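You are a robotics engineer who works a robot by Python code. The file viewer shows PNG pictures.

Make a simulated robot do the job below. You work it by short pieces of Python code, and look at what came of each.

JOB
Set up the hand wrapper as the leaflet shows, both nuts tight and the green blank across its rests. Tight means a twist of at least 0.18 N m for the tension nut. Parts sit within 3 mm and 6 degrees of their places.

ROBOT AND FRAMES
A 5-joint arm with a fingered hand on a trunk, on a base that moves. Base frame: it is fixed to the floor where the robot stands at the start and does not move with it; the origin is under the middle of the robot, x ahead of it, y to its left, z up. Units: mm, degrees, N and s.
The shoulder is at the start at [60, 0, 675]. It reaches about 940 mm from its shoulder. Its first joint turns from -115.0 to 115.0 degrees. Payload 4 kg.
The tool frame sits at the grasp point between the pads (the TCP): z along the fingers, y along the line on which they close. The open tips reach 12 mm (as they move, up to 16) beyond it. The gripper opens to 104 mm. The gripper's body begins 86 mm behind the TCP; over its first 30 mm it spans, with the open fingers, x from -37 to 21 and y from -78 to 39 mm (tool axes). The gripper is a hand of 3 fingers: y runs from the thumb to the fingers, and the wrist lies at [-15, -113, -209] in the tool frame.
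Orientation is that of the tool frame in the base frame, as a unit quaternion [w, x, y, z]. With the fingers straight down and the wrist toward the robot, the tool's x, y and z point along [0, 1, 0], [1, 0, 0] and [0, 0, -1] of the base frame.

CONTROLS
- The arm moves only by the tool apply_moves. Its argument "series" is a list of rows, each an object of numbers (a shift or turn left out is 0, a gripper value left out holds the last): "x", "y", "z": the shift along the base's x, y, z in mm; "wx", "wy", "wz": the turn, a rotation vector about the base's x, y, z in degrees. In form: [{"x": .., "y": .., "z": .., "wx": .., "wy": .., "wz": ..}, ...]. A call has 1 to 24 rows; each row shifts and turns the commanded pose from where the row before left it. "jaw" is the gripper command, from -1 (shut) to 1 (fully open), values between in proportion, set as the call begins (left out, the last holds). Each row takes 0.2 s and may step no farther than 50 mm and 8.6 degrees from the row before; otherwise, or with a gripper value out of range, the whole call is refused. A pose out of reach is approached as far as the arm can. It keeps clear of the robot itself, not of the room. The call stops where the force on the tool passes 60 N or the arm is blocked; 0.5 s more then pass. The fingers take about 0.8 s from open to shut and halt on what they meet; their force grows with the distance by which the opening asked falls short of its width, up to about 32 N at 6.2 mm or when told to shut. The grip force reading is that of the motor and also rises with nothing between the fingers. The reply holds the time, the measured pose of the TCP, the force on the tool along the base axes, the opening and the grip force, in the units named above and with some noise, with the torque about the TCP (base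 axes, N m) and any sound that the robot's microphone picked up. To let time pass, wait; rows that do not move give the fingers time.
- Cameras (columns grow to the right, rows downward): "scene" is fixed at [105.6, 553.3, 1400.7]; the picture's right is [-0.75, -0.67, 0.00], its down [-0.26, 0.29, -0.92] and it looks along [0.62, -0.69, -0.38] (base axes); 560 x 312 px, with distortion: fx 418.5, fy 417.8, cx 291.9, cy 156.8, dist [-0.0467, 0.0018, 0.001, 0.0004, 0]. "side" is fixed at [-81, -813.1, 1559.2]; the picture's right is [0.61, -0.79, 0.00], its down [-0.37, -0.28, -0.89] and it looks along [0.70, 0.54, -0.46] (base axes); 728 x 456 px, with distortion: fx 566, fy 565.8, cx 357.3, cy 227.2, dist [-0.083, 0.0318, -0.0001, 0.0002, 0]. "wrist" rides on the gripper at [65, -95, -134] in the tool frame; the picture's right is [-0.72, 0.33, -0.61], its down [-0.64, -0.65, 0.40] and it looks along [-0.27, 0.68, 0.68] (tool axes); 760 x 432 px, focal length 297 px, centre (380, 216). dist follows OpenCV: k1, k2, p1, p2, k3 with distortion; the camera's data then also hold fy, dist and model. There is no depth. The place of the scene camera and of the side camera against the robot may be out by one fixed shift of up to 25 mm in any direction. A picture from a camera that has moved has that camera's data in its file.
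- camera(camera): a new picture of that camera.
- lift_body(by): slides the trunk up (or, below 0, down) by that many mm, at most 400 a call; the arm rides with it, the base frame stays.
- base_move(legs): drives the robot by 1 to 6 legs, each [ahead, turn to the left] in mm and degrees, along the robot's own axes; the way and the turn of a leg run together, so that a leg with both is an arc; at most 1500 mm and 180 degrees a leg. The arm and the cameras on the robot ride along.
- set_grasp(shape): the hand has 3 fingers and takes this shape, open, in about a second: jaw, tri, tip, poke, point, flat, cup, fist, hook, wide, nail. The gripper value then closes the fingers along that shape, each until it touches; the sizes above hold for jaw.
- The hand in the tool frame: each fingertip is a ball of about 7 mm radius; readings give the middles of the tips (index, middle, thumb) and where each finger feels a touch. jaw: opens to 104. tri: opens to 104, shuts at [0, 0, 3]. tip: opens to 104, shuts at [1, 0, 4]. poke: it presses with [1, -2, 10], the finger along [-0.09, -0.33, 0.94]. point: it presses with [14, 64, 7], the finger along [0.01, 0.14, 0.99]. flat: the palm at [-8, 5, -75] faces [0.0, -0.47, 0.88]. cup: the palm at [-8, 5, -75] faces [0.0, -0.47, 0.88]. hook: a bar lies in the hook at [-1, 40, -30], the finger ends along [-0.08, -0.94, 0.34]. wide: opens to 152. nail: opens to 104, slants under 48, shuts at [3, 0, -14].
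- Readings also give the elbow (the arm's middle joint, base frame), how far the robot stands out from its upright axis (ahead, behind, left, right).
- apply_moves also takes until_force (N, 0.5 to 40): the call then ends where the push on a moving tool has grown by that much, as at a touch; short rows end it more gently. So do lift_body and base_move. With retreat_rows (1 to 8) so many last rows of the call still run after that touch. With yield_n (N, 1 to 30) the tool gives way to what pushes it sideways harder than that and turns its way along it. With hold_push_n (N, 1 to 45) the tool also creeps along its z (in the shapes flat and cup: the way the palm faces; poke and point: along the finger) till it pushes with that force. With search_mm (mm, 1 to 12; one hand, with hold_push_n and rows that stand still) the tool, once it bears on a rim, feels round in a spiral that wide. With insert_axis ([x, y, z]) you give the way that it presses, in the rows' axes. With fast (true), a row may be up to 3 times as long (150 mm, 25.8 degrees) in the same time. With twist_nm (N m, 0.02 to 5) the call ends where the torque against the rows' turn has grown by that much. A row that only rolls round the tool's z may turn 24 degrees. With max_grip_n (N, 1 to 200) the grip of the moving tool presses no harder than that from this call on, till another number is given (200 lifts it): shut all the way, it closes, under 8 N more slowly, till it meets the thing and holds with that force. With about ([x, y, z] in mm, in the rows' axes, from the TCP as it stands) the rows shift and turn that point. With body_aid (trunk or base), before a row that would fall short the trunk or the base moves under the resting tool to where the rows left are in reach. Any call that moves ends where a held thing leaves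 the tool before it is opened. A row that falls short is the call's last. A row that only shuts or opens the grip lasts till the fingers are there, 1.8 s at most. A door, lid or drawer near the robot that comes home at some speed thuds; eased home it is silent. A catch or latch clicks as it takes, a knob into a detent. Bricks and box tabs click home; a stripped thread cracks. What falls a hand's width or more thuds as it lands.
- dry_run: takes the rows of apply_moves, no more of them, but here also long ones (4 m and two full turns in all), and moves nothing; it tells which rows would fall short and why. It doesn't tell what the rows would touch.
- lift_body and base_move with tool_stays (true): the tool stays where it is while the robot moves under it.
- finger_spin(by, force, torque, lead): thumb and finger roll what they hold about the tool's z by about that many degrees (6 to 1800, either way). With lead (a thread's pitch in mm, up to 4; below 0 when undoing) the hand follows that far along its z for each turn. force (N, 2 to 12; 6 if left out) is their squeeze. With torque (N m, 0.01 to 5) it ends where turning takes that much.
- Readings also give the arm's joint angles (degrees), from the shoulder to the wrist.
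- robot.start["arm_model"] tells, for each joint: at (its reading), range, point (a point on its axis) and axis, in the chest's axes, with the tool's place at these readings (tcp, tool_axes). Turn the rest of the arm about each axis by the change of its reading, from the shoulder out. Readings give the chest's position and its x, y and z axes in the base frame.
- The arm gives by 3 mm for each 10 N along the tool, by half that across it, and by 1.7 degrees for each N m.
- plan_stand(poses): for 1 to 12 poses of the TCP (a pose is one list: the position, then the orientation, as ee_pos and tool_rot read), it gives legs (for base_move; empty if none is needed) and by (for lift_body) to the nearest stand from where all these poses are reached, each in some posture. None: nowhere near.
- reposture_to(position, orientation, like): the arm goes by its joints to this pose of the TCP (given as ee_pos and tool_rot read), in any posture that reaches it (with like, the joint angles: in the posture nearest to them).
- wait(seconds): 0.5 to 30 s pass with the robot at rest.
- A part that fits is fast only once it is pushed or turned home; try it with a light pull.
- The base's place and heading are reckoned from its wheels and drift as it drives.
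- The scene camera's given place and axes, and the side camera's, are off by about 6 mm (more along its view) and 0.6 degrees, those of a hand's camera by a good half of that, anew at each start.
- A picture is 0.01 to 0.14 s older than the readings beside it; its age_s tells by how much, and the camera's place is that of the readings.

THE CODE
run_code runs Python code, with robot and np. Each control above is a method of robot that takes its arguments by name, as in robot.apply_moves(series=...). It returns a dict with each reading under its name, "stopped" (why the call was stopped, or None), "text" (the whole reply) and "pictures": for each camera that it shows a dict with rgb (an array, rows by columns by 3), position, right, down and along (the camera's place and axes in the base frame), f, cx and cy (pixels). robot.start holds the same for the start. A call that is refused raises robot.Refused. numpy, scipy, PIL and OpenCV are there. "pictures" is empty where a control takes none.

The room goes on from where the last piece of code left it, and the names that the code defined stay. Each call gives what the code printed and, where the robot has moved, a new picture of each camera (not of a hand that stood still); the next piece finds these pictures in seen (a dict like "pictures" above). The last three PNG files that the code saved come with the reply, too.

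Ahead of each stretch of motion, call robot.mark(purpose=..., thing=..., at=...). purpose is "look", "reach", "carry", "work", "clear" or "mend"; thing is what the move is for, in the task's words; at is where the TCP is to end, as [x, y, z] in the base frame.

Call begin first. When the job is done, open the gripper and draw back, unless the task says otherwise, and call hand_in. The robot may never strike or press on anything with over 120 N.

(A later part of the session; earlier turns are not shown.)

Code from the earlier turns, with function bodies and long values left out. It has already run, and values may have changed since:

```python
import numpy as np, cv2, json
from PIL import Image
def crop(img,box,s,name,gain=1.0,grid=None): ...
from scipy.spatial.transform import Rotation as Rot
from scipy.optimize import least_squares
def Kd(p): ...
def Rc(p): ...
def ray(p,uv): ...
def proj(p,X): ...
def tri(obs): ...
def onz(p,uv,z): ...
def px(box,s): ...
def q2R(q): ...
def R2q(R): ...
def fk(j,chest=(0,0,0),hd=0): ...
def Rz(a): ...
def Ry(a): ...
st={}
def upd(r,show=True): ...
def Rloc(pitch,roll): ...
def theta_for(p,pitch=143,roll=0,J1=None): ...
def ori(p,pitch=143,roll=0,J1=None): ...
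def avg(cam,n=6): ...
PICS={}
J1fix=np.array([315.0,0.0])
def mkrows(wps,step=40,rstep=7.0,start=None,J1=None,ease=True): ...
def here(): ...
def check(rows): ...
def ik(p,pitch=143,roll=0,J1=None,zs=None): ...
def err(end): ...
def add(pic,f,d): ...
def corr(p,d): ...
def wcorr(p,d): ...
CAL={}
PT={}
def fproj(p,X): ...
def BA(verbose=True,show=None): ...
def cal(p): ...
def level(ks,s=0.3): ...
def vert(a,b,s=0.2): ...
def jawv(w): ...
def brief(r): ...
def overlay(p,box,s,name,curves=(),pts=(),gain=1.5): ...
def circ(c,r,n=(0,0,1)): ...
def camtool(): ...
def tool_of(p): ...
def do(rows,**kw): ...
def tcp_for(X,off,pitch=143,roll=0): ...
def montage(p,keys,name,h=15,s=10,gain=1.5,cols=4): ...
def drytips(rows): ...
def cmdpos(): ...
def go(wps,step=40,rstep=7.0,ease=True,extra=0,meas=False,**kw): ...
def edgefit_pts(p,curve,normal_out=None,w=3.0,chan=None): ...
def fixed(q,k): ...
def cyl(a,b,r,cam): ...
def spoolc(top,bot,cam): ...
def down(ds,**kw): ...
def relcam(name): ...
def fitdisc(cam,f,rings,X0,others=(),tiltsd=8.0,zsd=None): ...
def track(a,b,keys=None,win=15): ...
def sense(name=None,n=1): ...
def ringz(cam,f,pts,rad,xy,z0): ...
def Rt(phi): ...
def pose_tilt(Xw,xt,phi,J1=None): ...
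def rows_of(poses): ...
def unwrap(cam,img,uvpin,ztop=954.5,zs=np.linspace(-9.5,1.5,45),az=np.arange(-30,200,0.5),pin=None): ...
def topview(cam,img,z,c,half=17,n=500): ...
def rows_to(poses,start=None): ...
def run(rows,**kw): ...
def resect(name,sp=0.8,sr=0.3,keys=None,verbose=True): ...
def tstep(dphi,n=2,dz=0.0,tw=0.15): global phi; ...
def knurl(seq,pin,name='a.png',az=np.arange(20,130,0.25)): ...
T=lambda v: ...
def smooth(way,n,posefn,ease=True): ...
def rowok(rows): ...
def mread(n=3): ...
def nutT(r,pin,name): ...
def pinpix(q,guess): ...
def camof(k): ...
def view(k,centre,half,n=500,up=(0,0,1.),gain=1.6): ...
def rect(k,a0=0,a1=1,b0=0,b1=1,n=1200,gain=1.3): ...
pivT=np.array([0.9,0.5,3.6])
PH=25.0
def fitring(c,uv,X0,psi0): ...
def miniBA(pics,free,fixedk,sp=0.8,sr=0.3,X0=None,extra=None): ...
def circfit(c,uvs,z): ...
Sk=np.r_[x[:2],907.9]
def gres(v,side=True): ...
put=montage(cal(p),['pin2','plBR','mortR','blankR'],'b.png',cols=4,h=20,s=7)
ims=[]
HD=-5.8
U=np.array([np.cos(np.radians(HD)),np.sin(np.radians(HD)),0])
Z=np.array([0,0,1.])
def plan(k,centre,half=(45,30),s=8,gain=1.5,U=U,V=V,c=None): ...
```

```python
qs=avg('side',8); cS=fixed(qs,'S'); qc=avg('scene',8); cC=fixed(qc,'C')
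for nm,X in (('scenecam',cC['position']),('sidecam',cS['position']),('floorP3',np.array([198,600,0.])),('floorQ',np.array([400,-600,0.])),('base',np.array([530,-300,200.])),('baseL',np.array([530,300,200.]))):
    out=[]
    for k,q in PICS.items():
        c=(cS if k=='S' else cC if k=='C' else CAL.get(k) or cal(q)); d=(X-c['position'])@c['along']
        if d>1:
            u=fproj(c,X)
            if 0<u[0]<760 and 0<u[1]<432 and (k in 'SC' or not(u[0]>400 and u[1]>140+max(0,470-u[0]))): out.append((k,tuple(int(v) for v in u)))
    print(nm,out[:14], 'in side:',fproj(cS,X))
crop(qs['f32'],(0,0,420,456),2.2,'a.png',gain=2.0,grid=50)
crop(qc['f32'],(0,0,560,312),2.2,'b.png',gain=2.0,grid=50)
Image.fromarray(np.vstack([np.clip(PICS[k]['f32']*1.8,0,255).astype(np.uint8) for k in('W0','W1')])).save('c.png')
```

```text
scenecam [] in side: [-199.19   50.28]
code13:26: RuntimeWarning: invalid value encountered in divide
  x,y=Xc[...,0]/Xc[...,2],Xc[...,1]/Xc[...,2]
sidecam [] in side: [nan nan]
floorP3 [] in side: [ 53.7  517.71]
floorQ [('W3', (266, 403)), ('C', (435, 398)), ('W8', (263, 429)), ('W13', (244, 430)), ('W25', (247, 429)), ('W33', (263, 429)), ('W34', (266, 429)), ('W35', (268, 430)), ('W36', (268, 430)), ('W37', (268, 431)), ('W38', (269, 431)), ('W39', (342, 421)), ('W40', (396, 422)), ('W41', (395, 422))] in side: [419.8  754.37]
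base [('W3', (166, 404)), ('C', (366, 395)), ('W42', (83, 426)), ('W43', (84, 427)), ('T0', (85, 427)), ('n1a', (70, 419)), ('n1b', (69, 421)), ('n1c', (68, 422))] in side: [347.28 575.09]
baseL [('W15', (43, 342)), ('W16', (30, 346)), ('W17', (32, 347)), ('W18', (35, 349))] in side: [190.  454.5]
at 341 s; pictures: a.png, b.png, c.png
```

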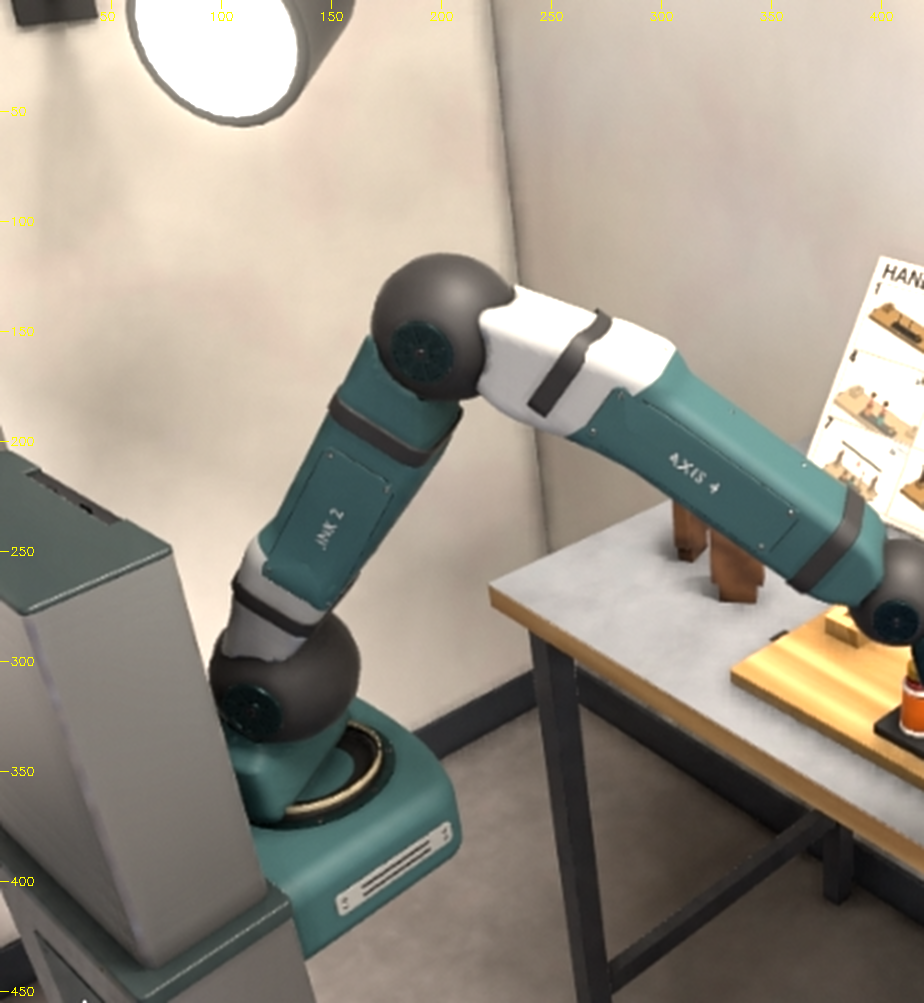

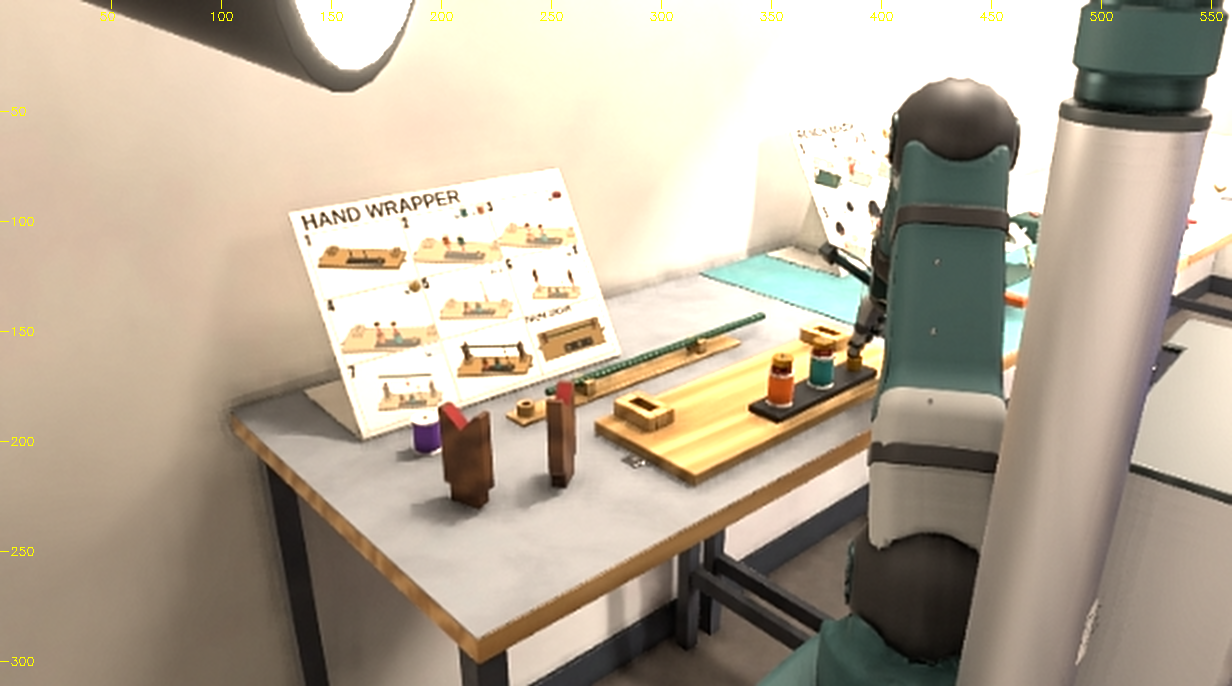

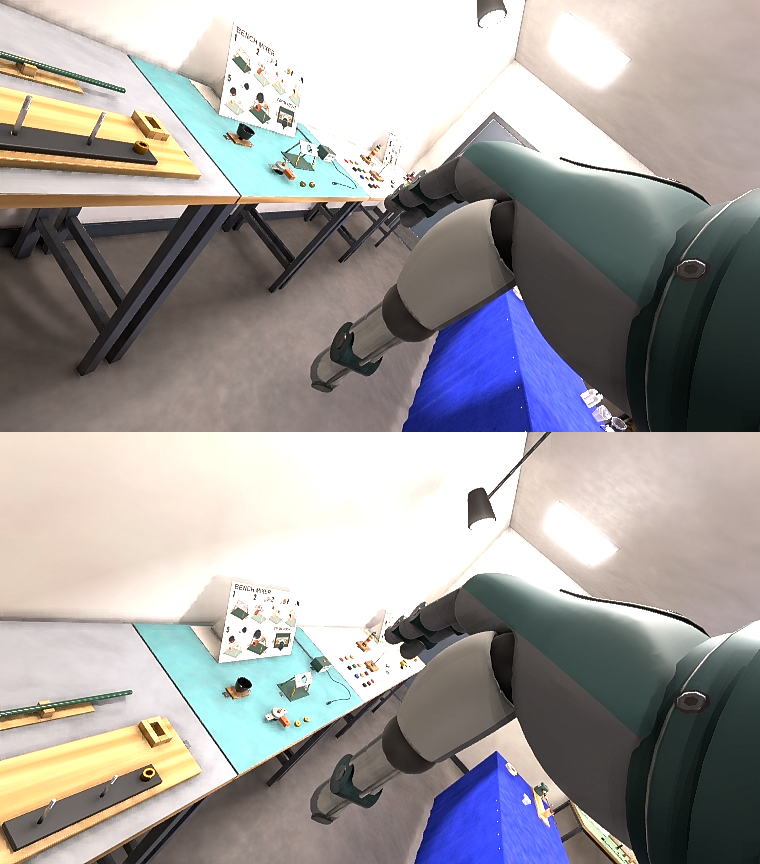

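```python
s0=robot.start['pictures']
Image.fromarray(np.vstack([cv2.resize(np.clip(s0['scene']['rgb']*1.8,0,255).astype(np.uint8),None,fx=1.6,fy=1.6),cv2.resize(np.clip(s0['side']['rgb']*1.8,0,255).astype(np.uint8),(896,561))])).save('a.png')
f2=px((0,0),2.2)
for q in ((550,700),(440,757),(10,988)): print('wall foot',onz(cS,f2(*q),0))
print('legFL',tri([(cS,f2(553,660)),(cC,f2(487,668))]))
print('lamp face',tri([(cS,f2(215,35)),(cC,f2(352,-10))]))
print('lamp low',tri([(cS,f2(240,127)),(cC,f2(345,90))]))
c=camof('W0')
for q in((85,373),(113,361)): print('legFR foot',onz(c,q,0))
print(robot.start['text'][:1500])
```

```text
wall foot [1288.23  877.43    0.  ]
wall foot [1025.48  912.88    0.  ]
wall foot [ 221.28 1001.57    0.  ]
legFL (array([690.03, 118.65, 759.02]), [array([ 1.3, -2.5]), array([1.6, 2.8])])
lamp face (array([ 525.71,  298.68, 1423.06]), [array([1.5, 9.2]), array([ -3.3, -17.1])])
lamp low (array([ 534.76,  300.63, 1357.35]), [array([-0., -0.]), array([0., 0.])])
legFR foot [ 594.39 -688.66    0.  ]
legFR foot [ 586.06 -765.77    0.  ]
t: 0.0
ee_pos: [186.1, -254.8, 1204.5]
tool_rot: [0.238, 0.952, 0.178, 0.067]
ft_force: [0.4, -0.5, 0.4]
moment: [-0.01, 0.02, -0.01]
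grip_width: 103.5
finger_force: 0.0
shape: jaw
fingertips: [[6.4, 57.4, 2.8], [-11.1, 58.5, 3.4], [-0.8, -58.6, 2.0]]
joint angles: [66.9, -17.5, 0.0, 48.5, 0.0, 83.5, 2.8]
elbow: [34.6, 62.4, 1010.7]
trunk travel left (down, up): [-188.0, 802.0]
robot x, y, heading: [0.3, 0.7, 0.0]
stands out: [286.0, 286.0, 326.0, 326.0]
chest position: [0.3, -0.0, 675.8]
chest axes: [[1.0, 0.0, 0.0], [0.0, 1.0, -0.0001], [0.0, 0.0001, 1.0]]
at 341 s; pictures: a.png
```

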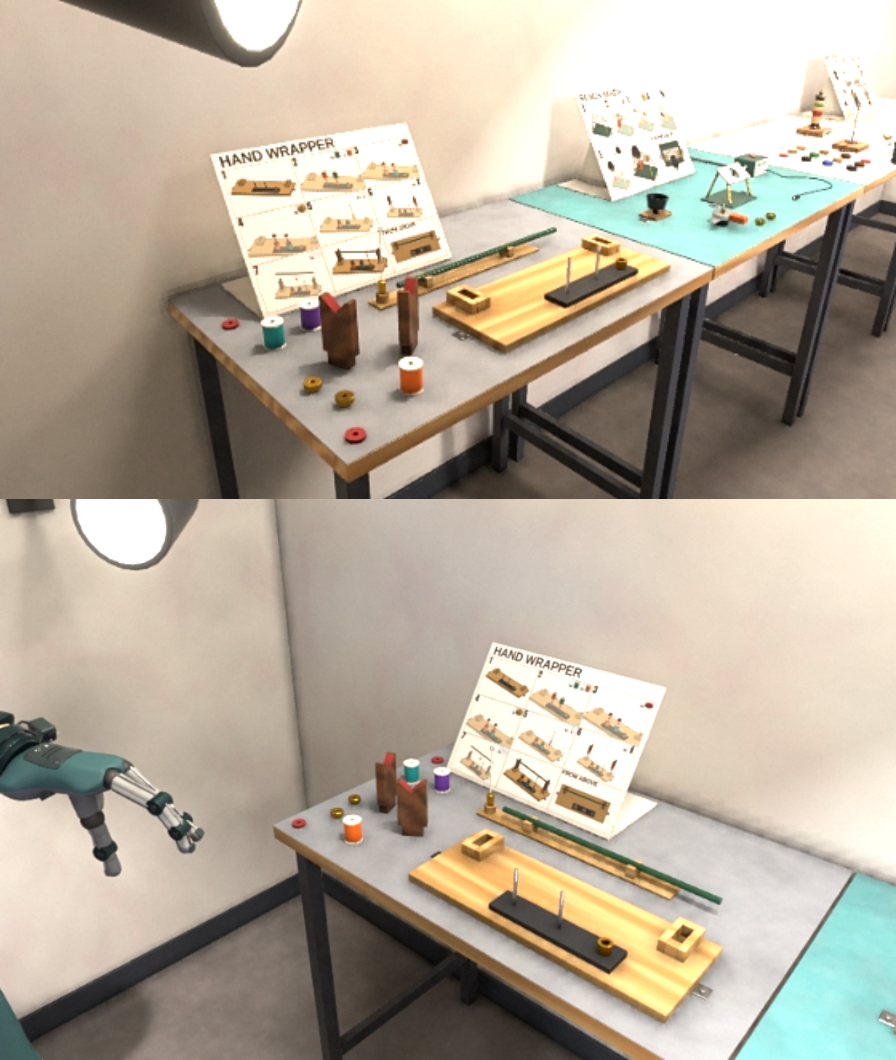

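```python
def testpose(ang,rad,z,ph):
    poses=[pose_tilt(np.r_[J1fix[0]+rad*np.cos(np.radians(a)),J1fix[1]+rad*np.sin(np.radians(a)),z],pivT,ph) for a in np.linspace(-56,ang,12)]
    rows=rows_to(poses,start=(st['p'].copy(),st['R'].copy())); t=robot.dry_run(series=rows)['text']; print(ang,rad,z,ph,'->',t[:260].replace('\n',' | '))
for a in(-104,-108,-112): testpose(a,600,1000,-11)
for a in(-104,-108,-112): testpose(a,720,1000,20)
for a in(90,100,106): testpose(a,620,1000,20)
crop(qs['f32'],(0,120,80,260),6,'a.png',gain=2.0,grid=20)
```

```text
-104 600 1000 -11 -> every row is in reach | fingertips at the last pose, as now bent (base frame): [[171.0, -592.0, 998.0], [173.0, -579.0, 1061.0], [170.0, -569.0, 999.0]]
-108 600 1000 -11 -> every row is in reach | fingertips at the last pose, as now bent (base frame): [[130.0, -580.0, 998.0], [133.0, -568.0, 1061.0], [130.0, -557.0, 999.0]]
-112 600 1000 -11 -> every row is in reach | fingertips at the last pose, as now bent (base frame): [[89.0, -566.0, 998.0], [94.0, -554.0, 1061.0], [92.0, -543.0, 999.0]]
-104 720 1000 20 -> every row is in reach | fingertips at the last pose, as now bent (base frame): [[135.0, -706.0, 998.0], [121.0, -677.0, 1053.0], [149.0, -688.0, 999.0]]
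-108 720 1000 20 -> every row is in reach | fingertips at the last pose, as now bent (base frame): [[86.0, -692.0, 998.0], [74.0, -662.0, 1053.0], [101.0, -675.0, 999.0]]
-112 720 1000 20 -> would fall short: row 12 (row 12: joint 1 at its end (1 is at the shoulder); short by 29.0 mm and 2.0 degrees; no clear posture reaches the last pose from here; with body_aid the robot looks for a place from which the rows are in reach) | fingertips at the last 
90 620 1000 20 -> every row is in reach | fingertips at the last pose, as now bent (base frame): [[320.0, 630.0, 998.0], [341.0, 605.0, 1053.0], [311.0, 609.0, 999.0]]
100 620 1000 20 -> every row is in reach | fingertips at the last pose, as now bent (base frame): [[211.0, 621.0, 998.0], [236.0, 601.0, 1053.0], [205.0, 599.0, 999.0]]
106 620 1000 20 -> every row is in reach | fingertips at the last pose, as now bent (base frame): [[147.0, 607.0, 998.0], [173.0, 589.0, 1053.0], [143.0, 584.0, 999.0]]
at 341 s; pictures: scene, wrist, side, a.png
```

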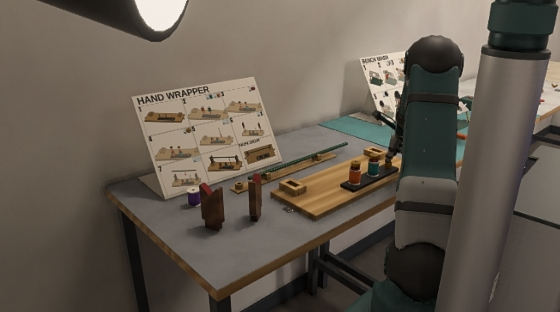

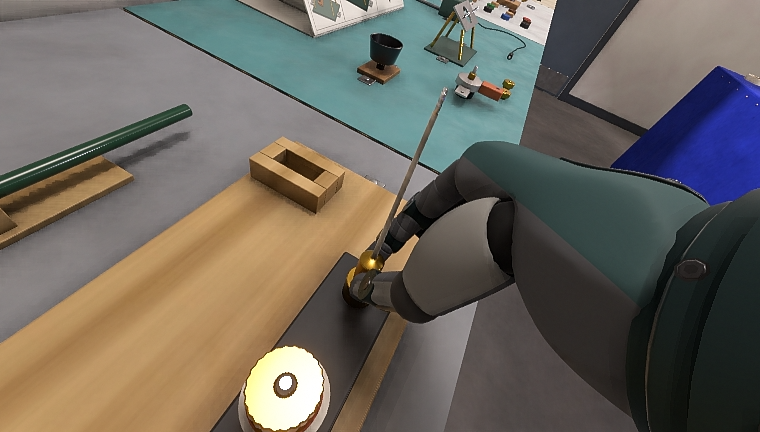

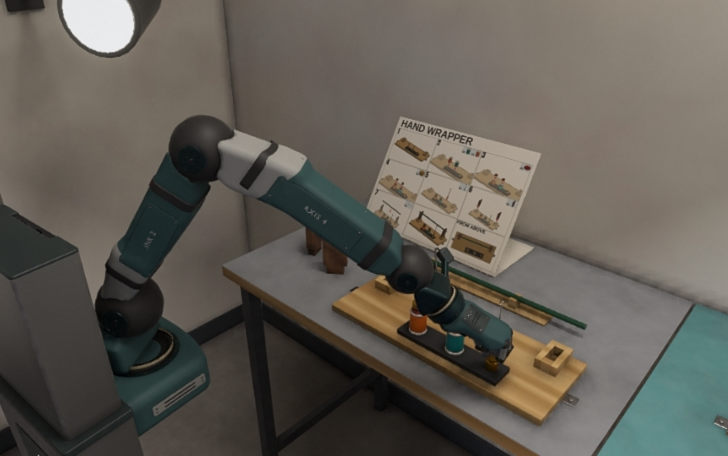

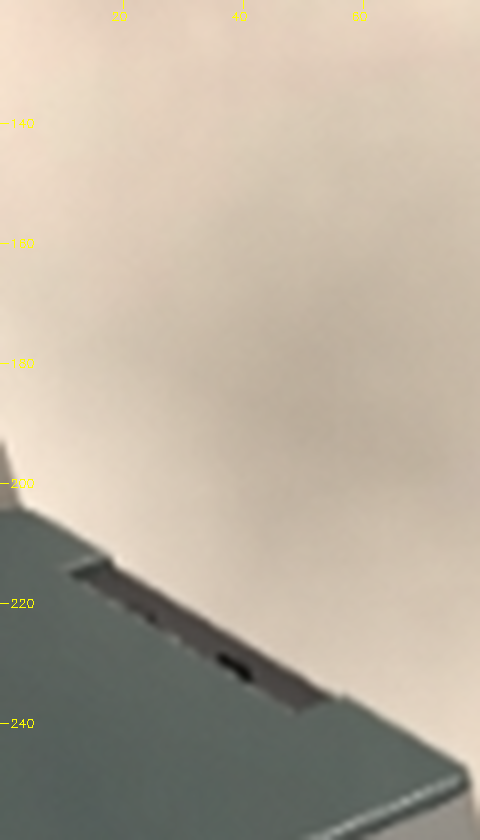

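```python
def viewmap(k,centre,half,n,x0=0,c=None):
    c=c or camof(k); centre=np.array(centre,float); d=centre-c['position']; d/=np.linalg.norm(d)
    rt=np.cross(d,[0,0,1.]); rt/=np.linalg.norm(rt); u=np.cross(rt,d); m=int(n*half[0]/half[1])
    return lambda X,Y: fproj(c,centre+(-half[0]+2*half[0]*(X-x0)/(m-1))*rt+(half[1]-2*half[1]*Y/(n-1))*u)
m4=viewmap('W4',[826,24,918],(45,75),800); m5=viewmap('W5',[826,24,918],(45,75),800,480); m6=viewmap('W6',[787,-77,918],(45,75),800,960)
# local: a along width (+ = far), b along thickness (+ = left), z up from tenon bottom
def rp(name,D):
    W_,T_,H_,Lt,Ht,Hv=D; lv,sa,sb=name
    a={'t':W_/2,'s':W_/2,'i':Lt/2,'b':Lt/2,'v':0}[lv]*sa; z={'t':H_,'s':Ht,'i':Ht,'b':0,'v':Hv}[lv]
    return np.array([a,sb*T_/2,z])
oA=[('W4',m4,{('t',-1,1):(262,217),('t',-1,-1):(359,189),('t',1,1):(125,68),('t',1,-1):(213,52),('v',0,1):(190,248),('s',-1,1):(253,634),('s',-1,-1):(338,609),('s',1,1):(144,467),('b',-1,1):(239,682),('b',-1,-1):(316,656)}),
    ('W5',m5,{('t',-1,1):(743,147),('t',-1,-1):(841,130),('t',1,1):(606,72),('t',1,-1):(694,62),('v',0,1):(671,226),('s',-1,1):(742,642),('s',-1,-1):(823,618),('s',1,1):(620,502),('b',-1,1):(722,706),('b',-1,-1):(799,684),('b',1,1):(639,612)})]
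oB=[('W6',m6,{('t',-1,1):(1054,140),('t',-1,-1):(1149,165),('t',1,-1):(1335,73),('t',1,1):(1247,59),('v',0,-1):(1249,243),('s',-1,1):(1087,614),('s',-1,-1):(1162,652),('s',1,-1):(1309,498),('b',-1,1):(1117,668),('b',-1,-1):(1189,703),('b',1,-1):(1286,596)})]
def rres(x):
    r=[]
    for obs,ps in((oA,x[:3]),(oB,x[3:6])):
        for k,m,d in obs:
            c=camof(k)
            for nm,q in d.items(): r+=list(fproj(c,np.r_[ps[:2],860]+Rz(ps[2])@rp(nm,x[6:]))-m(*q))
    return np.array(r)/0.5
s_=least_squares(rres,[826,24,17,787,-77,-57,52,18,117,40,17,95],loss='soft_l1'); print(s_.x,np.sqrt(np.diag(np.linalg.inv(s_.jac.T@s_.jac))),np.abs(s_.fun).max()*0.5)
RA=s_.x[:3].copy(); RB=s_.x[3:6].copy(); RD=s_.x[6:].copy()
def restcurves(o,Rm,D=None):
    W_,T_,H_,Lt,Ht,Hv=RD if D is None else D; vw=21.5
    prof=[(-Lt/2,0),(Lt/2,0),(Lt/2,Ht),(W_/2,Ht),(W_/2,H_),(vw,H_),(0,Hv),(-vw,H_),(-W_/2,H_),(-W_/2,Ht),(-Lt/2,Ht),(-Lt/2,0)]
    cv=[[o+Rm@np.array([a,b,z]) for a,z in prof] for b in(-T_/2,T_/2)]
    cv+=[[o+Rm@np.array([a,b,z]) for b in(-T_/2,T_/2)] for a,z in prof]
    return cv
cvs=restcurves(np.r_[RA[:2],860],Rz(RA[2]))+restcurves(np.r_[RB[:2],860],Rz(RB[2]))
overlay(cC,(190,165,280,240),12,'a.png',curves=cvs,gain=1.8)
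```

```text
[828.54  24.21  14.34 786.04 -77.71 -58.67  55.15  17.57 114.01  38.24  21.52  92.33] [0.35 0.13 0.31 0.31 0.19 0.33 0.4  0.18 0.15 0.57 0.33 0.29] 0.9699830653869412
at 341 s; pictures: a.png
```

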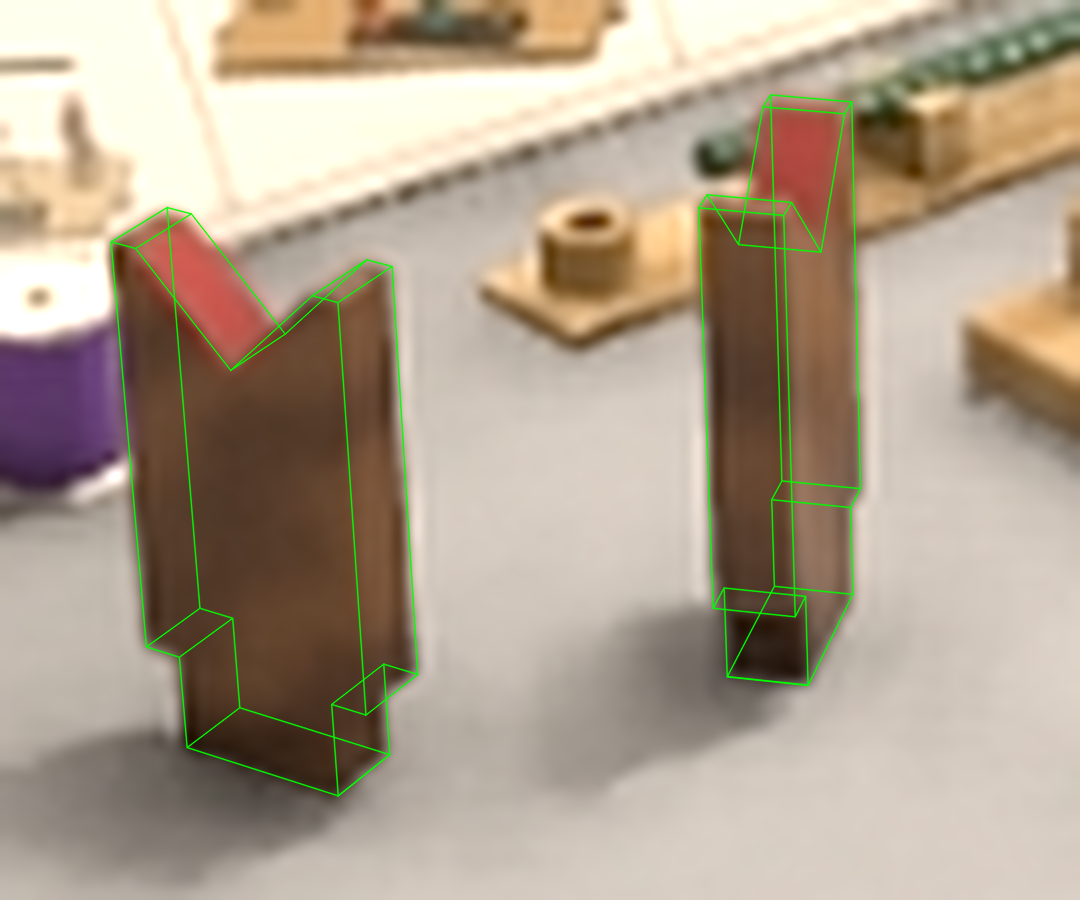

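```python
cur=st['p']+st['R']@pivT
W=[np.r_[cur,PH],np.r_[cur+[-14,0,6],PH],np.r_[cur+[-34,1,24],PH],np.r_[618,-518,972,PH]]
poses=smooth(W,5,lambda v:pose_tilt(v[:3],pivT,v[3]))
rows=[dict(z=0.6),dict(z=0.0)]+rows_to(poses,start=(st['p'].copy(),st['R'].copy()))
robot.mark(purpose='clear',thing='thread guide',at=[float(v) for v in poses[-1][0]])
if rowok(rows):
    r=run(rows,jaw=jawv(30),max_grip_n=12)
    p=sense('g9',12); c=cal(p); PT['ring2']=np.r_[Sk[:2],1031.0]; PT['plug2']=np.r_[Sk[:2],931.5]
    put=montage(c,['pin2','plBR','plug2','ring2'],'b.png',cols=4,h=20,s=8)
```

```text
Traceback (most recent call last):
  File "code134", line 4, in <lambda>
    poses=smooth(W,5,lambda v:pose_tilt(v[:3],pivT,v[3]))
                              ~~~~~~~~~^^^^^^^^^^^^^^^^^
  File "code70", line 10, in pose_tilt
    th=brentq(f,t0-25,t0+25); R=Rz(th)@Rt(phi)
  File "code70", line 7, in f
    R=Rz(th)@Rt(phi); w=Xw+R@(WR-xt); a=R@AR; d=w[:2]-J1
             ~~^^^^^
  File "code70", line 3, in Rt
    def Rt(phi): return RD@Rot.from_rotvec([0,np.radians(phi),0]).as_matrix()
                        ~~^~~~~~~~~~~~~~~~~~~~~~~~~~~~~~~~~~~~~~~~~~~~~~~~~~~
ValueError: matmul: Input operand 1 has a mismatch in its core dimension 0, with gufunc signature (n?,k),(k,m?)->(n?,m?) (size 3 is different from 6)
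at 341 s; pictures: none, as the robot has not moved
```

```python
DIM=RD.copy(); RD=np.array([[0,1.,0],[1,0,0],[0,0,-1]])
def restcurves(o,Rm,D=None):
    W_,T_,H_,Lt,Ht,Hv=DIM if D is None else D; vw=21.5
    prof=[(-Lt/2,0),(Lt/2,0),(Lt/2,Ht),(W_/2,Ht),(W_/2,H_),(vw,H_),(0,Hv),(-vw,H_),(-W_/2,H_),(-W_/2,Ht),(-Lt/2,Ht),(-Lt/2,0)]
    cv=[[o+Rm@np.array([a,b,z]) for a,z in prof] for b in(-T_/2,T_/2)]
    cv+=[[o+Rm@np.array([a,b,z]) for b in(-T_/2,T_/2)] for a,z in prof]
    return cv
cur=st['p']+st['R']@pivT
q=pose_tilt(cur,pivT,PH); print('model vs measured rot',np.degrees(Rot.from_matrix(q[1]@st['R'].T).as_rotvec()))
W=[np.r_[cur,PH],np.r_[cur+[-14,0,6],PH],np.r_[cur+[-34,1,24],PH],np.r_[618,-518,972,PH]]
poses=smooth(W,5,lambda v:pose_tilt(v[:3],pivT,v[3]))
rows=[dict(z=0.6),dict(z=0.0)]+rows_to(poses,start=(st['p'].copy(),st['R'].copy()))
robot.mark(purpose='clear',thing='thread guide',at=[float(v) for v in poses[-1][0]])
if rowok(rows) and np.linalg.norm(Rot.from_matrix(q[1]@st['R'].T).as_rotvec())<0.02:
    r=run(rows,jaw=jawv(30),max_grip_n=12)
    p=sense('g9',12); c=cal(p); PT['ring2']=np.r_[Sk[:2],1031.0]; PT['plug2']=np.r_[Sk[:2],931.5]
    put=montage(c,['pin2','plBR','plug2','ring2'],'b.png',cols=4,h=20,s=8)
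```

```text
model vs measured rot [0.24 0.11 0.06]
n 7 max step 17.7 mm 1.1 deg
t: 343.3 | ee_pos: [616.0, -516.8, 973.5] | tool_rot: [0.001, 0.976, -0.02, 0.216] | ft_force: [0.0, -0.5, 0.5] | moment: [-0.02, 0.0, 0.01] | grip_width: 28.6 | finger_force: 0.1 | fingertips: [[-0.2, 22.4, 3.6], [-9.7, -3.2, -46.7], [-0.3, -23.0, 2.3]] | joint angles: [63.0, 16.0, 0.0, 106.0, 0.0, 14.7, 37.8]
tcp [ 615.43 -517.44  973.61]
at 343 s; pictures: scene, wrist, side, b.png
```

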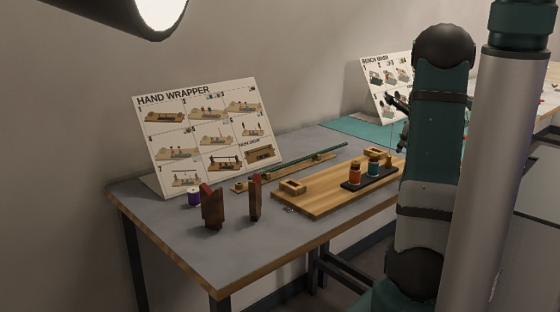

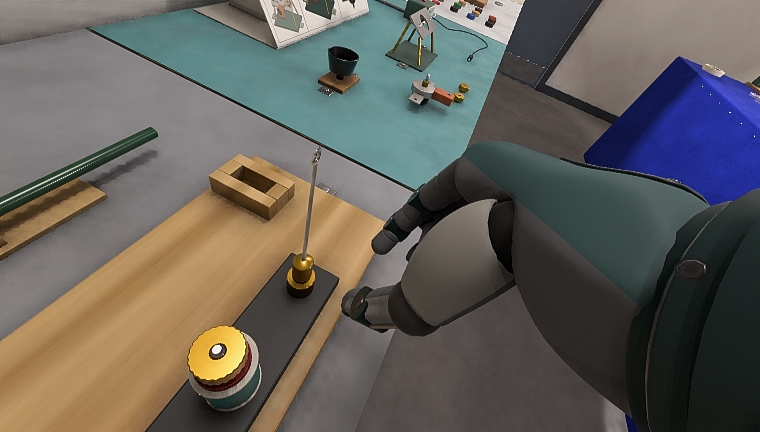

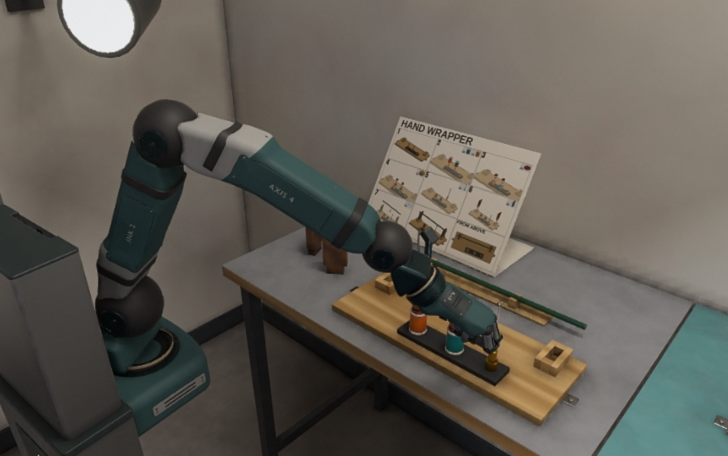

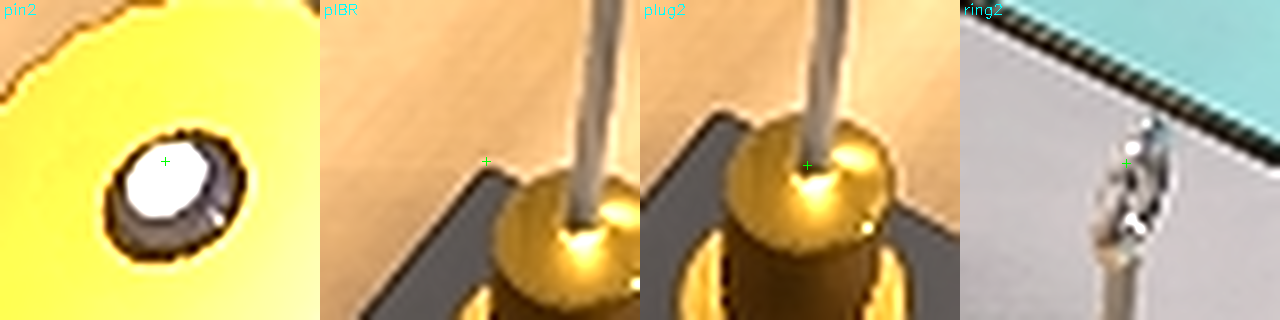

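```python
put('g9',pin2=(167,180),plBR=(491,168)); t,R=resect('g9'); c=camof('g9')
def ringcurves(X,psi,rad=(4.0,)):
    e=np.array([-np.sin(np.radians(psi)),np.cos(np.radians(psi)),0]); a=np.linspace(0,2*np.pi,40)
    return [[X+r_*(np.cos(b)*e+np.sin(b)*Z) for b in a] for r_ in rad]
uc=np.array(fproj(cal(PICS['g9']),PT['ring2'])).round().astype(int)-20; ucen=uc+np.array([1133-960,185])/8-0.5
Xr=onz(c,ucen,1031.0); print(Xr,'view az',np.degrees(np.arctan2(*(Xr-c['position'])[1::-1])))
bx=(int(ucen[0])-10,int(ucen[1])-13,int(ucen[0])+11,int(ucen[1])+14); ims=[]
for psi in(None,-12,-6,0,6):
    overlay(c,bx,14,'tmp.png',curves=[] if psi is None else ringcurves(Xr,psi),gain=1.2); ims.append(np.array(Image.open('tmp.png')))
top_=np.hstack(ims); ims=[]
c=camof('g8'); uc=np.array([441.3,98.5]); Xr8=onz(c,uc,1031.0); print(Xr8); bx=(431,85,452,112)
for psi in(None,-12,-6,0,6):
    overlay(c,bx,14,'tmp.png',curves=[] if psi is None else ringcurves(Xr8,psi),gain=1.2); ims.append(np.array(Image.open('tmp.png')))
Image.fromarray(np.vstack([top_,np.hstack(ims)])).save('a.png')
```

```text
g9 corr [ 0.32 -0.8  -0.14 -0.   -0.13  0.01] tcp true [ 616.1  -518.24  973.46] true-read [ 0.67 -0.81 -0.15] maxres 0.2
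[ 664.05 -528.56 1031.  ] view az -68.76604253847499
[ 665.43 -532.27 1031.  ]
at 343 s; pictures: tmp.png, a.png
```

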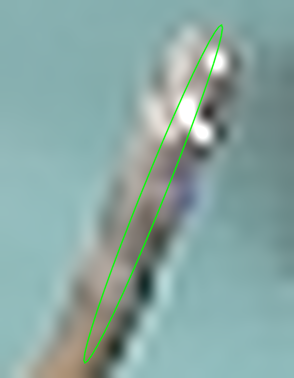

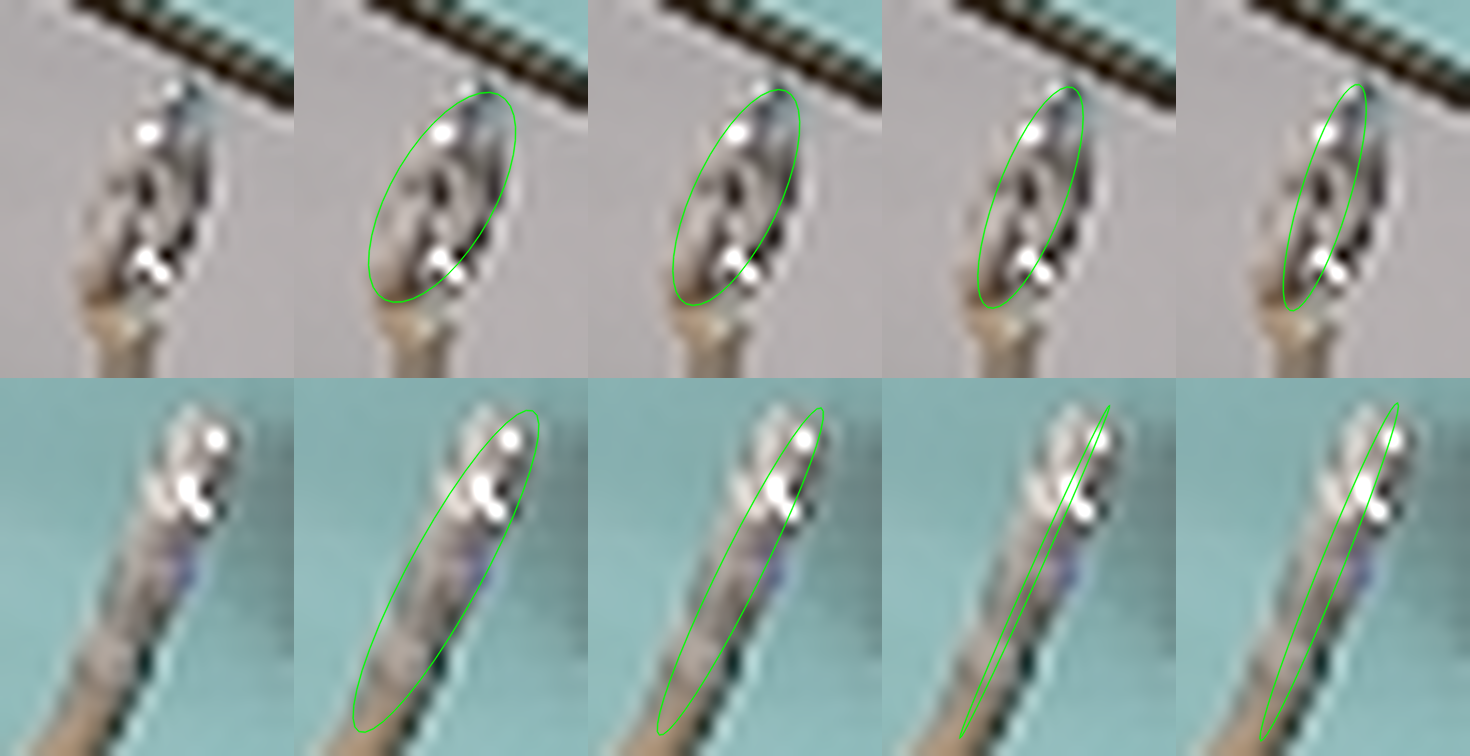

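```python
cur=t+R@pivT; Gs=np.r_[Sk[:2],922.5]
W=[np.r_[cur,PH],np.r_[Gs+[-30,1,22],PH],np.r_[Gs+[-11,0,5],PH],np.r_[Gs,PH]]
poses=smooth(W,6,lambda v:pose_tilt(v[:3],pivT,v[3]))
rows=rows_to(poses,start=(t.copy(),st['R'].copy()))
robot.mark(purpose='mend',thing='thread guide',at=[float(v) for v in poses[-1][0]])
r=run(rows)
p=sense('g10',12); track('g7','g10',keys=['pin2','plBR']); t,R=resect('g10'); e=Gs-(t+R@pivT); print(e)
c=camof('g10'); ims=[]
overlay(c,(340,240,400,315),7,'tmp.png',curves=[circ(np.r_[Sk[:2],931.3],7.5),circ(Sk,10.85)],gain=1.8); a_=np.array(Image.open('tmp.png'))
u=fproj(c,PT['ring2']).round().astype(int); crop(p['f32'],(u[0]-15,u[1]-17,u[0]+15,u[1]+18),15,'tmp.png',gain=1.3)
Image.fromarray(np.hstack([a_,np.array(Image.open('tmp.png'))])).save('a.png'); print('view az',np.degrees(np.arctan2(*(PT['ring2']-c['position'])[1::-1])))
```

```text
t: 344.9 | ee_pos: [660.7, -528.1, 924.7] | tool_rot: [0.001, 0.976, 0.007, 0.218] | ft_force: [-0.9, 0.4, 0.8] | moment: [0.01, -0.03, 0.0] | grip_width: 28.6 | finger_force: 0.0 | fingertips: [[-0.2, 22.4, 3.6], [-9.7, -3.2, -46.7], [-0.3, -23.0, 2.3]] | joint angles: [59.8, 24.6, 0.0, 102.5, 0.0, 8.9, 37.9]
tcp [ 660.11 -528.49  925.  ]
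pin2 [-1.18 -0.62] 1 9.6
plBR [-0.85  0.26] 1 2.5
g10 corr [ 0.71 -0.23  0.01  0.01 -0.06 -0.15] tcp true [ 660.72 -528.69  924.99] true-read [ 0.61 -0.2  -0.01] maxres 0.1
[ 1.59 -0.19  0.39]
view az -88.14136404046548
at 345 s; pictures: scene, wrist, side, tmp.png, a.png
```

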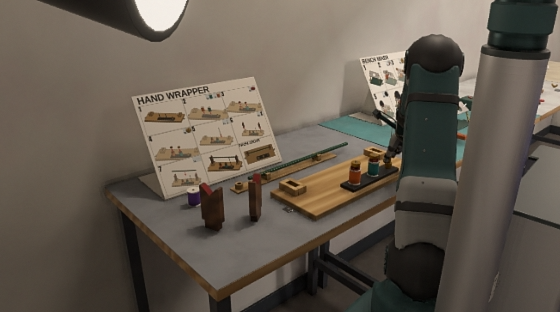

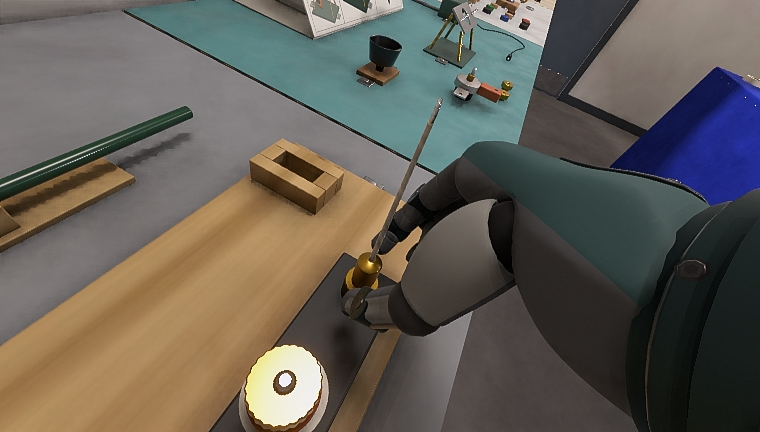

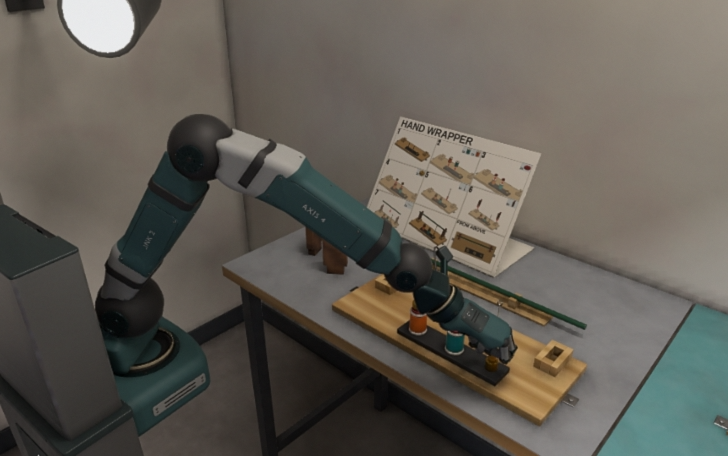

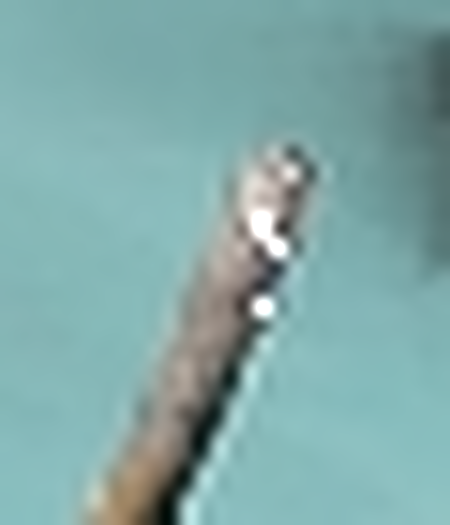

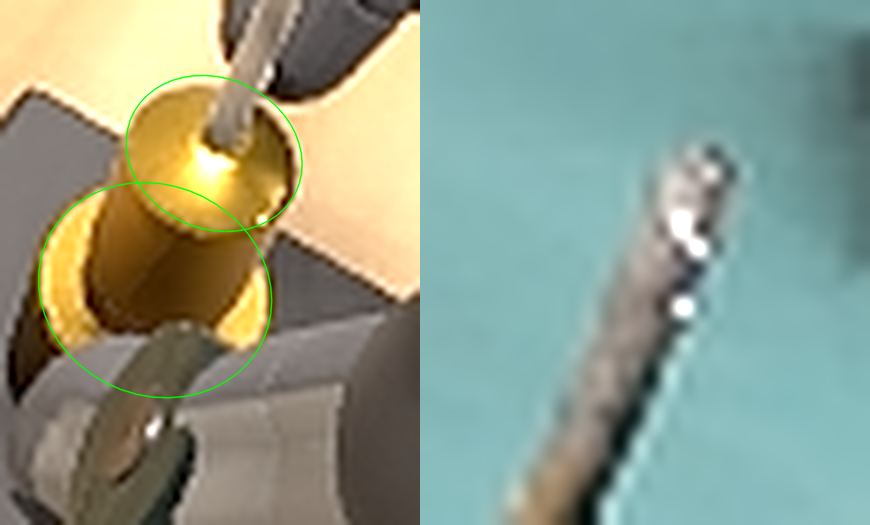

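```python
r=do([dict(x=1.3),dict(x=0.0)],jaw=jawv(24))
r=do([dict(x=0.0)],jaw=-1,max_grip_n=5)
def ringshot(nm):
    p=sense(nm,12); c=cal(p); u=fproj(c,PT['ring2']).round().astype(int); crop(p['f32'],(u[0]-15,u[1]-20,u[0]+20,u[1]+20),13,'tmp.png',gain=1.3)
    print('view az',np.degrees(np.arctan2(*(PT['ring2']-c['position'])[1::-1]))); return np.array(Image.open('tmp.png'))
i1=ringshot('g11')
cur=st['p']+st['R']@pivT
poses=[pose_tilt(cur,pivT,f) for f in (25,28,32,35)]
r=run(rows_of([q[:2] for q in poses]))
i2=ringshot('g12'); Image.fromarray(np.hstack([i1,i2])).save('a.png')
```

```text
t: 345.8 | ee_pos: [663.1, -527.4, 924.8] | tool_rot: [0.001, 0.976, 0.008, 0.219] | ft_force: [-0.6, 0.2, -0.6] | moment: [0.04, 0.0, 0.01] | grip_width: 24.2 | finger_force: 0.0 | fingertips: [[1.6, 11.9, 3.0], [-9.1, -4.1, -51.6], [1.2, -11.8, 0.7]] | touch: [[1.4, 6.2, 1.7], -, [1.2, -7.4, 1.8]] | joint angles: [59.7, 24.7, 0.0, 102.4, 0.0, 8.9, 38.0]
tcp [ 662.83 -527.78  924.79]
t: 347.1 | ee_pos: [663.1, -527.5, 924.9] | tool_rot: [0.001, 0.976, 0.008, 0.219] | ft_force: [-0.1, 0.5, 0.3] | mean force: [-0.23, -0.17, -0.02] | moment: [0.0, 0.03, -0.01] | grip_width: 6.9 | finger_force: 4.6 | fingertips: [[0.7, 11.4, 4.5], [-8.4, -3.6, -51.9], [-0.1, -12.6, 2.9]] | touch: [[0.4, 5.6, 5.5], -, [0.5, -6.6, 3.2]] | joint angles: [59.7, 24.7, 0.0, 102.4, 0.0, 8.9, 38.0]
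tcp [ 662.77 -527.83  924.78]
view az -88.97727771486711
t: 348.8 | ee_pos: [663.9, -526.4, 924.3] | tool_rot: [0.021, 0.951, -0.059, 0.302] | ft_force: [-0.2, -1.1, 0.0] | moment: [-0.03, 0.05, 0.0] | grip_width: 6.6 | finger_force: 5.0 | fingertips: [[0.7, 11.4, 4.5], [-7.2, -2.7, -56.6], [-0.1, -12.6, 2.9]] | touch: [[0.4, 6.9, 5.1], -, [-0.1, -7.4, 2.7]] | joint angles: [59.9, 23.5, 0.0, 108.1, 0.0, -1.1, 49.4]
tcp [ 662.78 -526.81  925.48]
view az -82.38608496087996
at 349 s; pictures: scene, wrist, side, tmp.png, a.png
```

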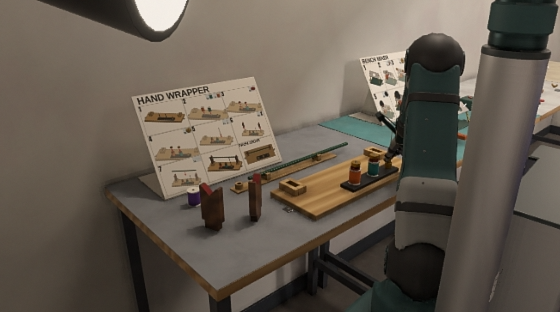

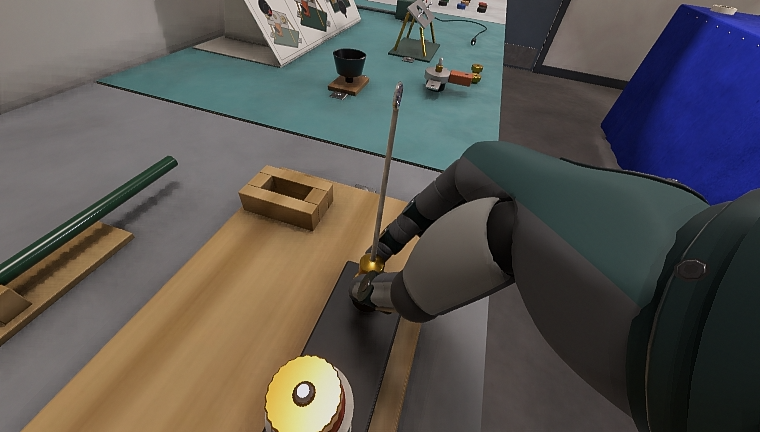

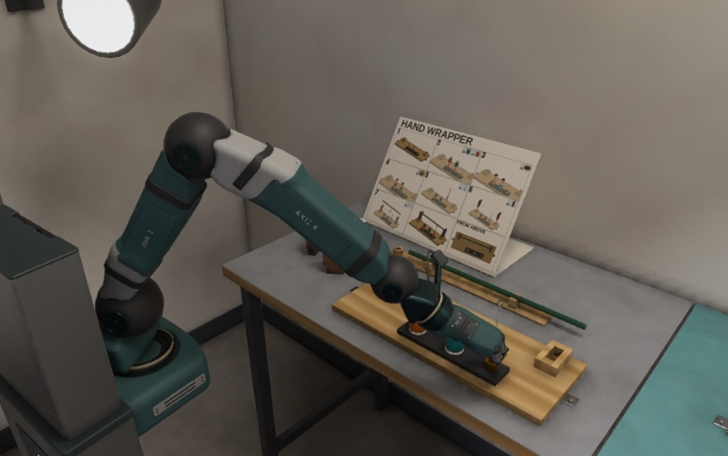

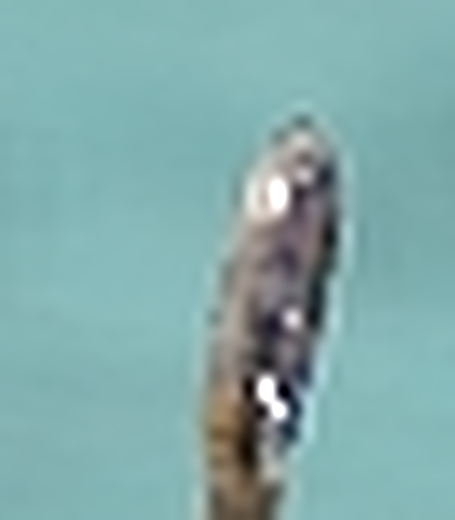

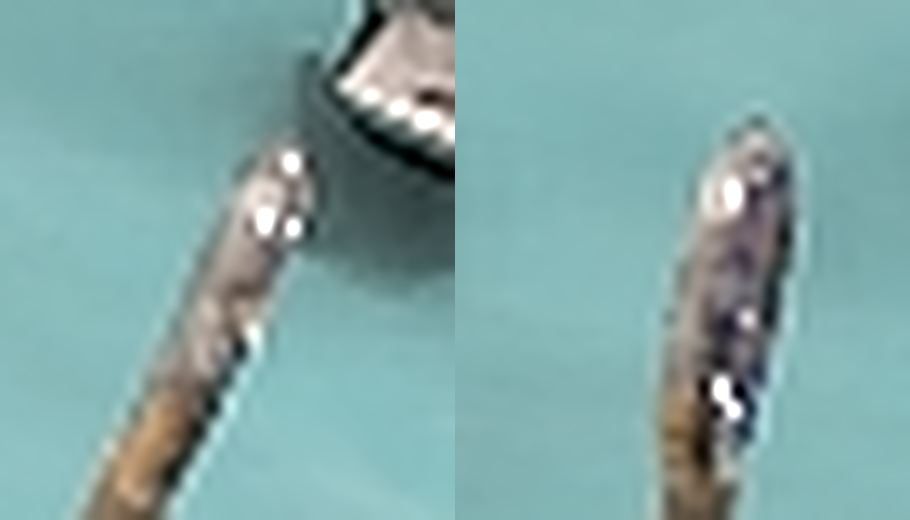

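```python
def ringfit(k,psis,rt=None,show=None):
    q=PICS[k]; c=dict(CAL.get(k) or cal(q)); u=fproj(c,PT['ring2']).round().astype(int); x0,y0=u[0]-16,u[1]-24; n=44
    I=q['f32'][y0:y0+n,x0:x0+n]; lin=I
    ch=(lin[...,1]-lin[...,0])/(lin[...,1]+lin[...,0]+10); bg=np.median(ch); m=np.clip(1-ch/bg,0,1)
    yy,xx=np.mgrid[y0:y0+n,x0:x0+n]
    def model(x):
        X=PT['ring2']+x[0]*np.array([1,0,0.])+x[1]*Z; e=np.array([-np.sin(np.radians(x[2])),np.cos(np.radians(x[2])),0]); a=np.linspace(0,2*np.pi,120)
        P=X+4.0*(np.cos(a)[:,None]*e+np.sin(a)[:,None]*Z); Pw=X-Z*np.linspace(4,20,60)[:,None]
        out=None
        for PP,rr in((P,x[3] if rt is None else rt),(Pw,x[4])):
            uv=fproj(c,PP); sc=c['f']/((X-c['position'])@c['along'])
            d=np.sqrt((xx[...,None]-uv[:,0])**2+(yy[...,None]-uv[:,1])**2).min(-1)-rr*sc; out=d if out is None else np.minimum(out,d)
        return 1/(1+np.exp(out/0.35))
    w=np.ones_like(m); w[(xx-u[0])-(yy-u[1])*0.2>15]=0
    res=[]
    for ps in psis:
        best=None
        for dx in(-2,0,2):
          for dz in(-1.5,1):
            s_=least_squares(lambda x:(w*(model(x)-m)).ravel(),[dx,dz,ps,0.8,0.9],loss='soft_l1',f_scale=0.3,max_nfev=25)
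            if best is None or s_.cost<best.cost: best=s_
        res.append(best); print(k,'az %.1f'%np.degrees(np.arctan2(*(PT['ring2']-c['position'])[1::-1])),best.x,'cost %.2f'%best.cost)
    return np.hstack([m,model(res[0].x)])
ims=[ringfit('g10',[3],None),ringfit('g12',[-3],None),ringfit('g12',[-3],0.8),ringfit('g7',[-3],0.8)]
Image.fromarray(cv2.resize((np.vstack([np.hstack(ims[:2]),np.hstack(ims[2:])])*255).astype(np.uint8),None,fx=7,fy=7,interpolation=cv2.INTER_NEAREST)).save('a.png')
```

```text
g10 az -88.1 [ 0.09 -2.2   1.    0.85  1.05] cost 2.92
g12 az -82.4 [-1.85 -1.11 -2.87  0.82  1.14] cost 2.68
g12 az -82.4 [-1.85 -1.07 -3.13  0.8   1.14] cost 2.69
g7 az -89.0 [ 0.51 -1.41 -2.23  0.8   1.04] cost 4.75
at 349 s; pictures: a.png
```

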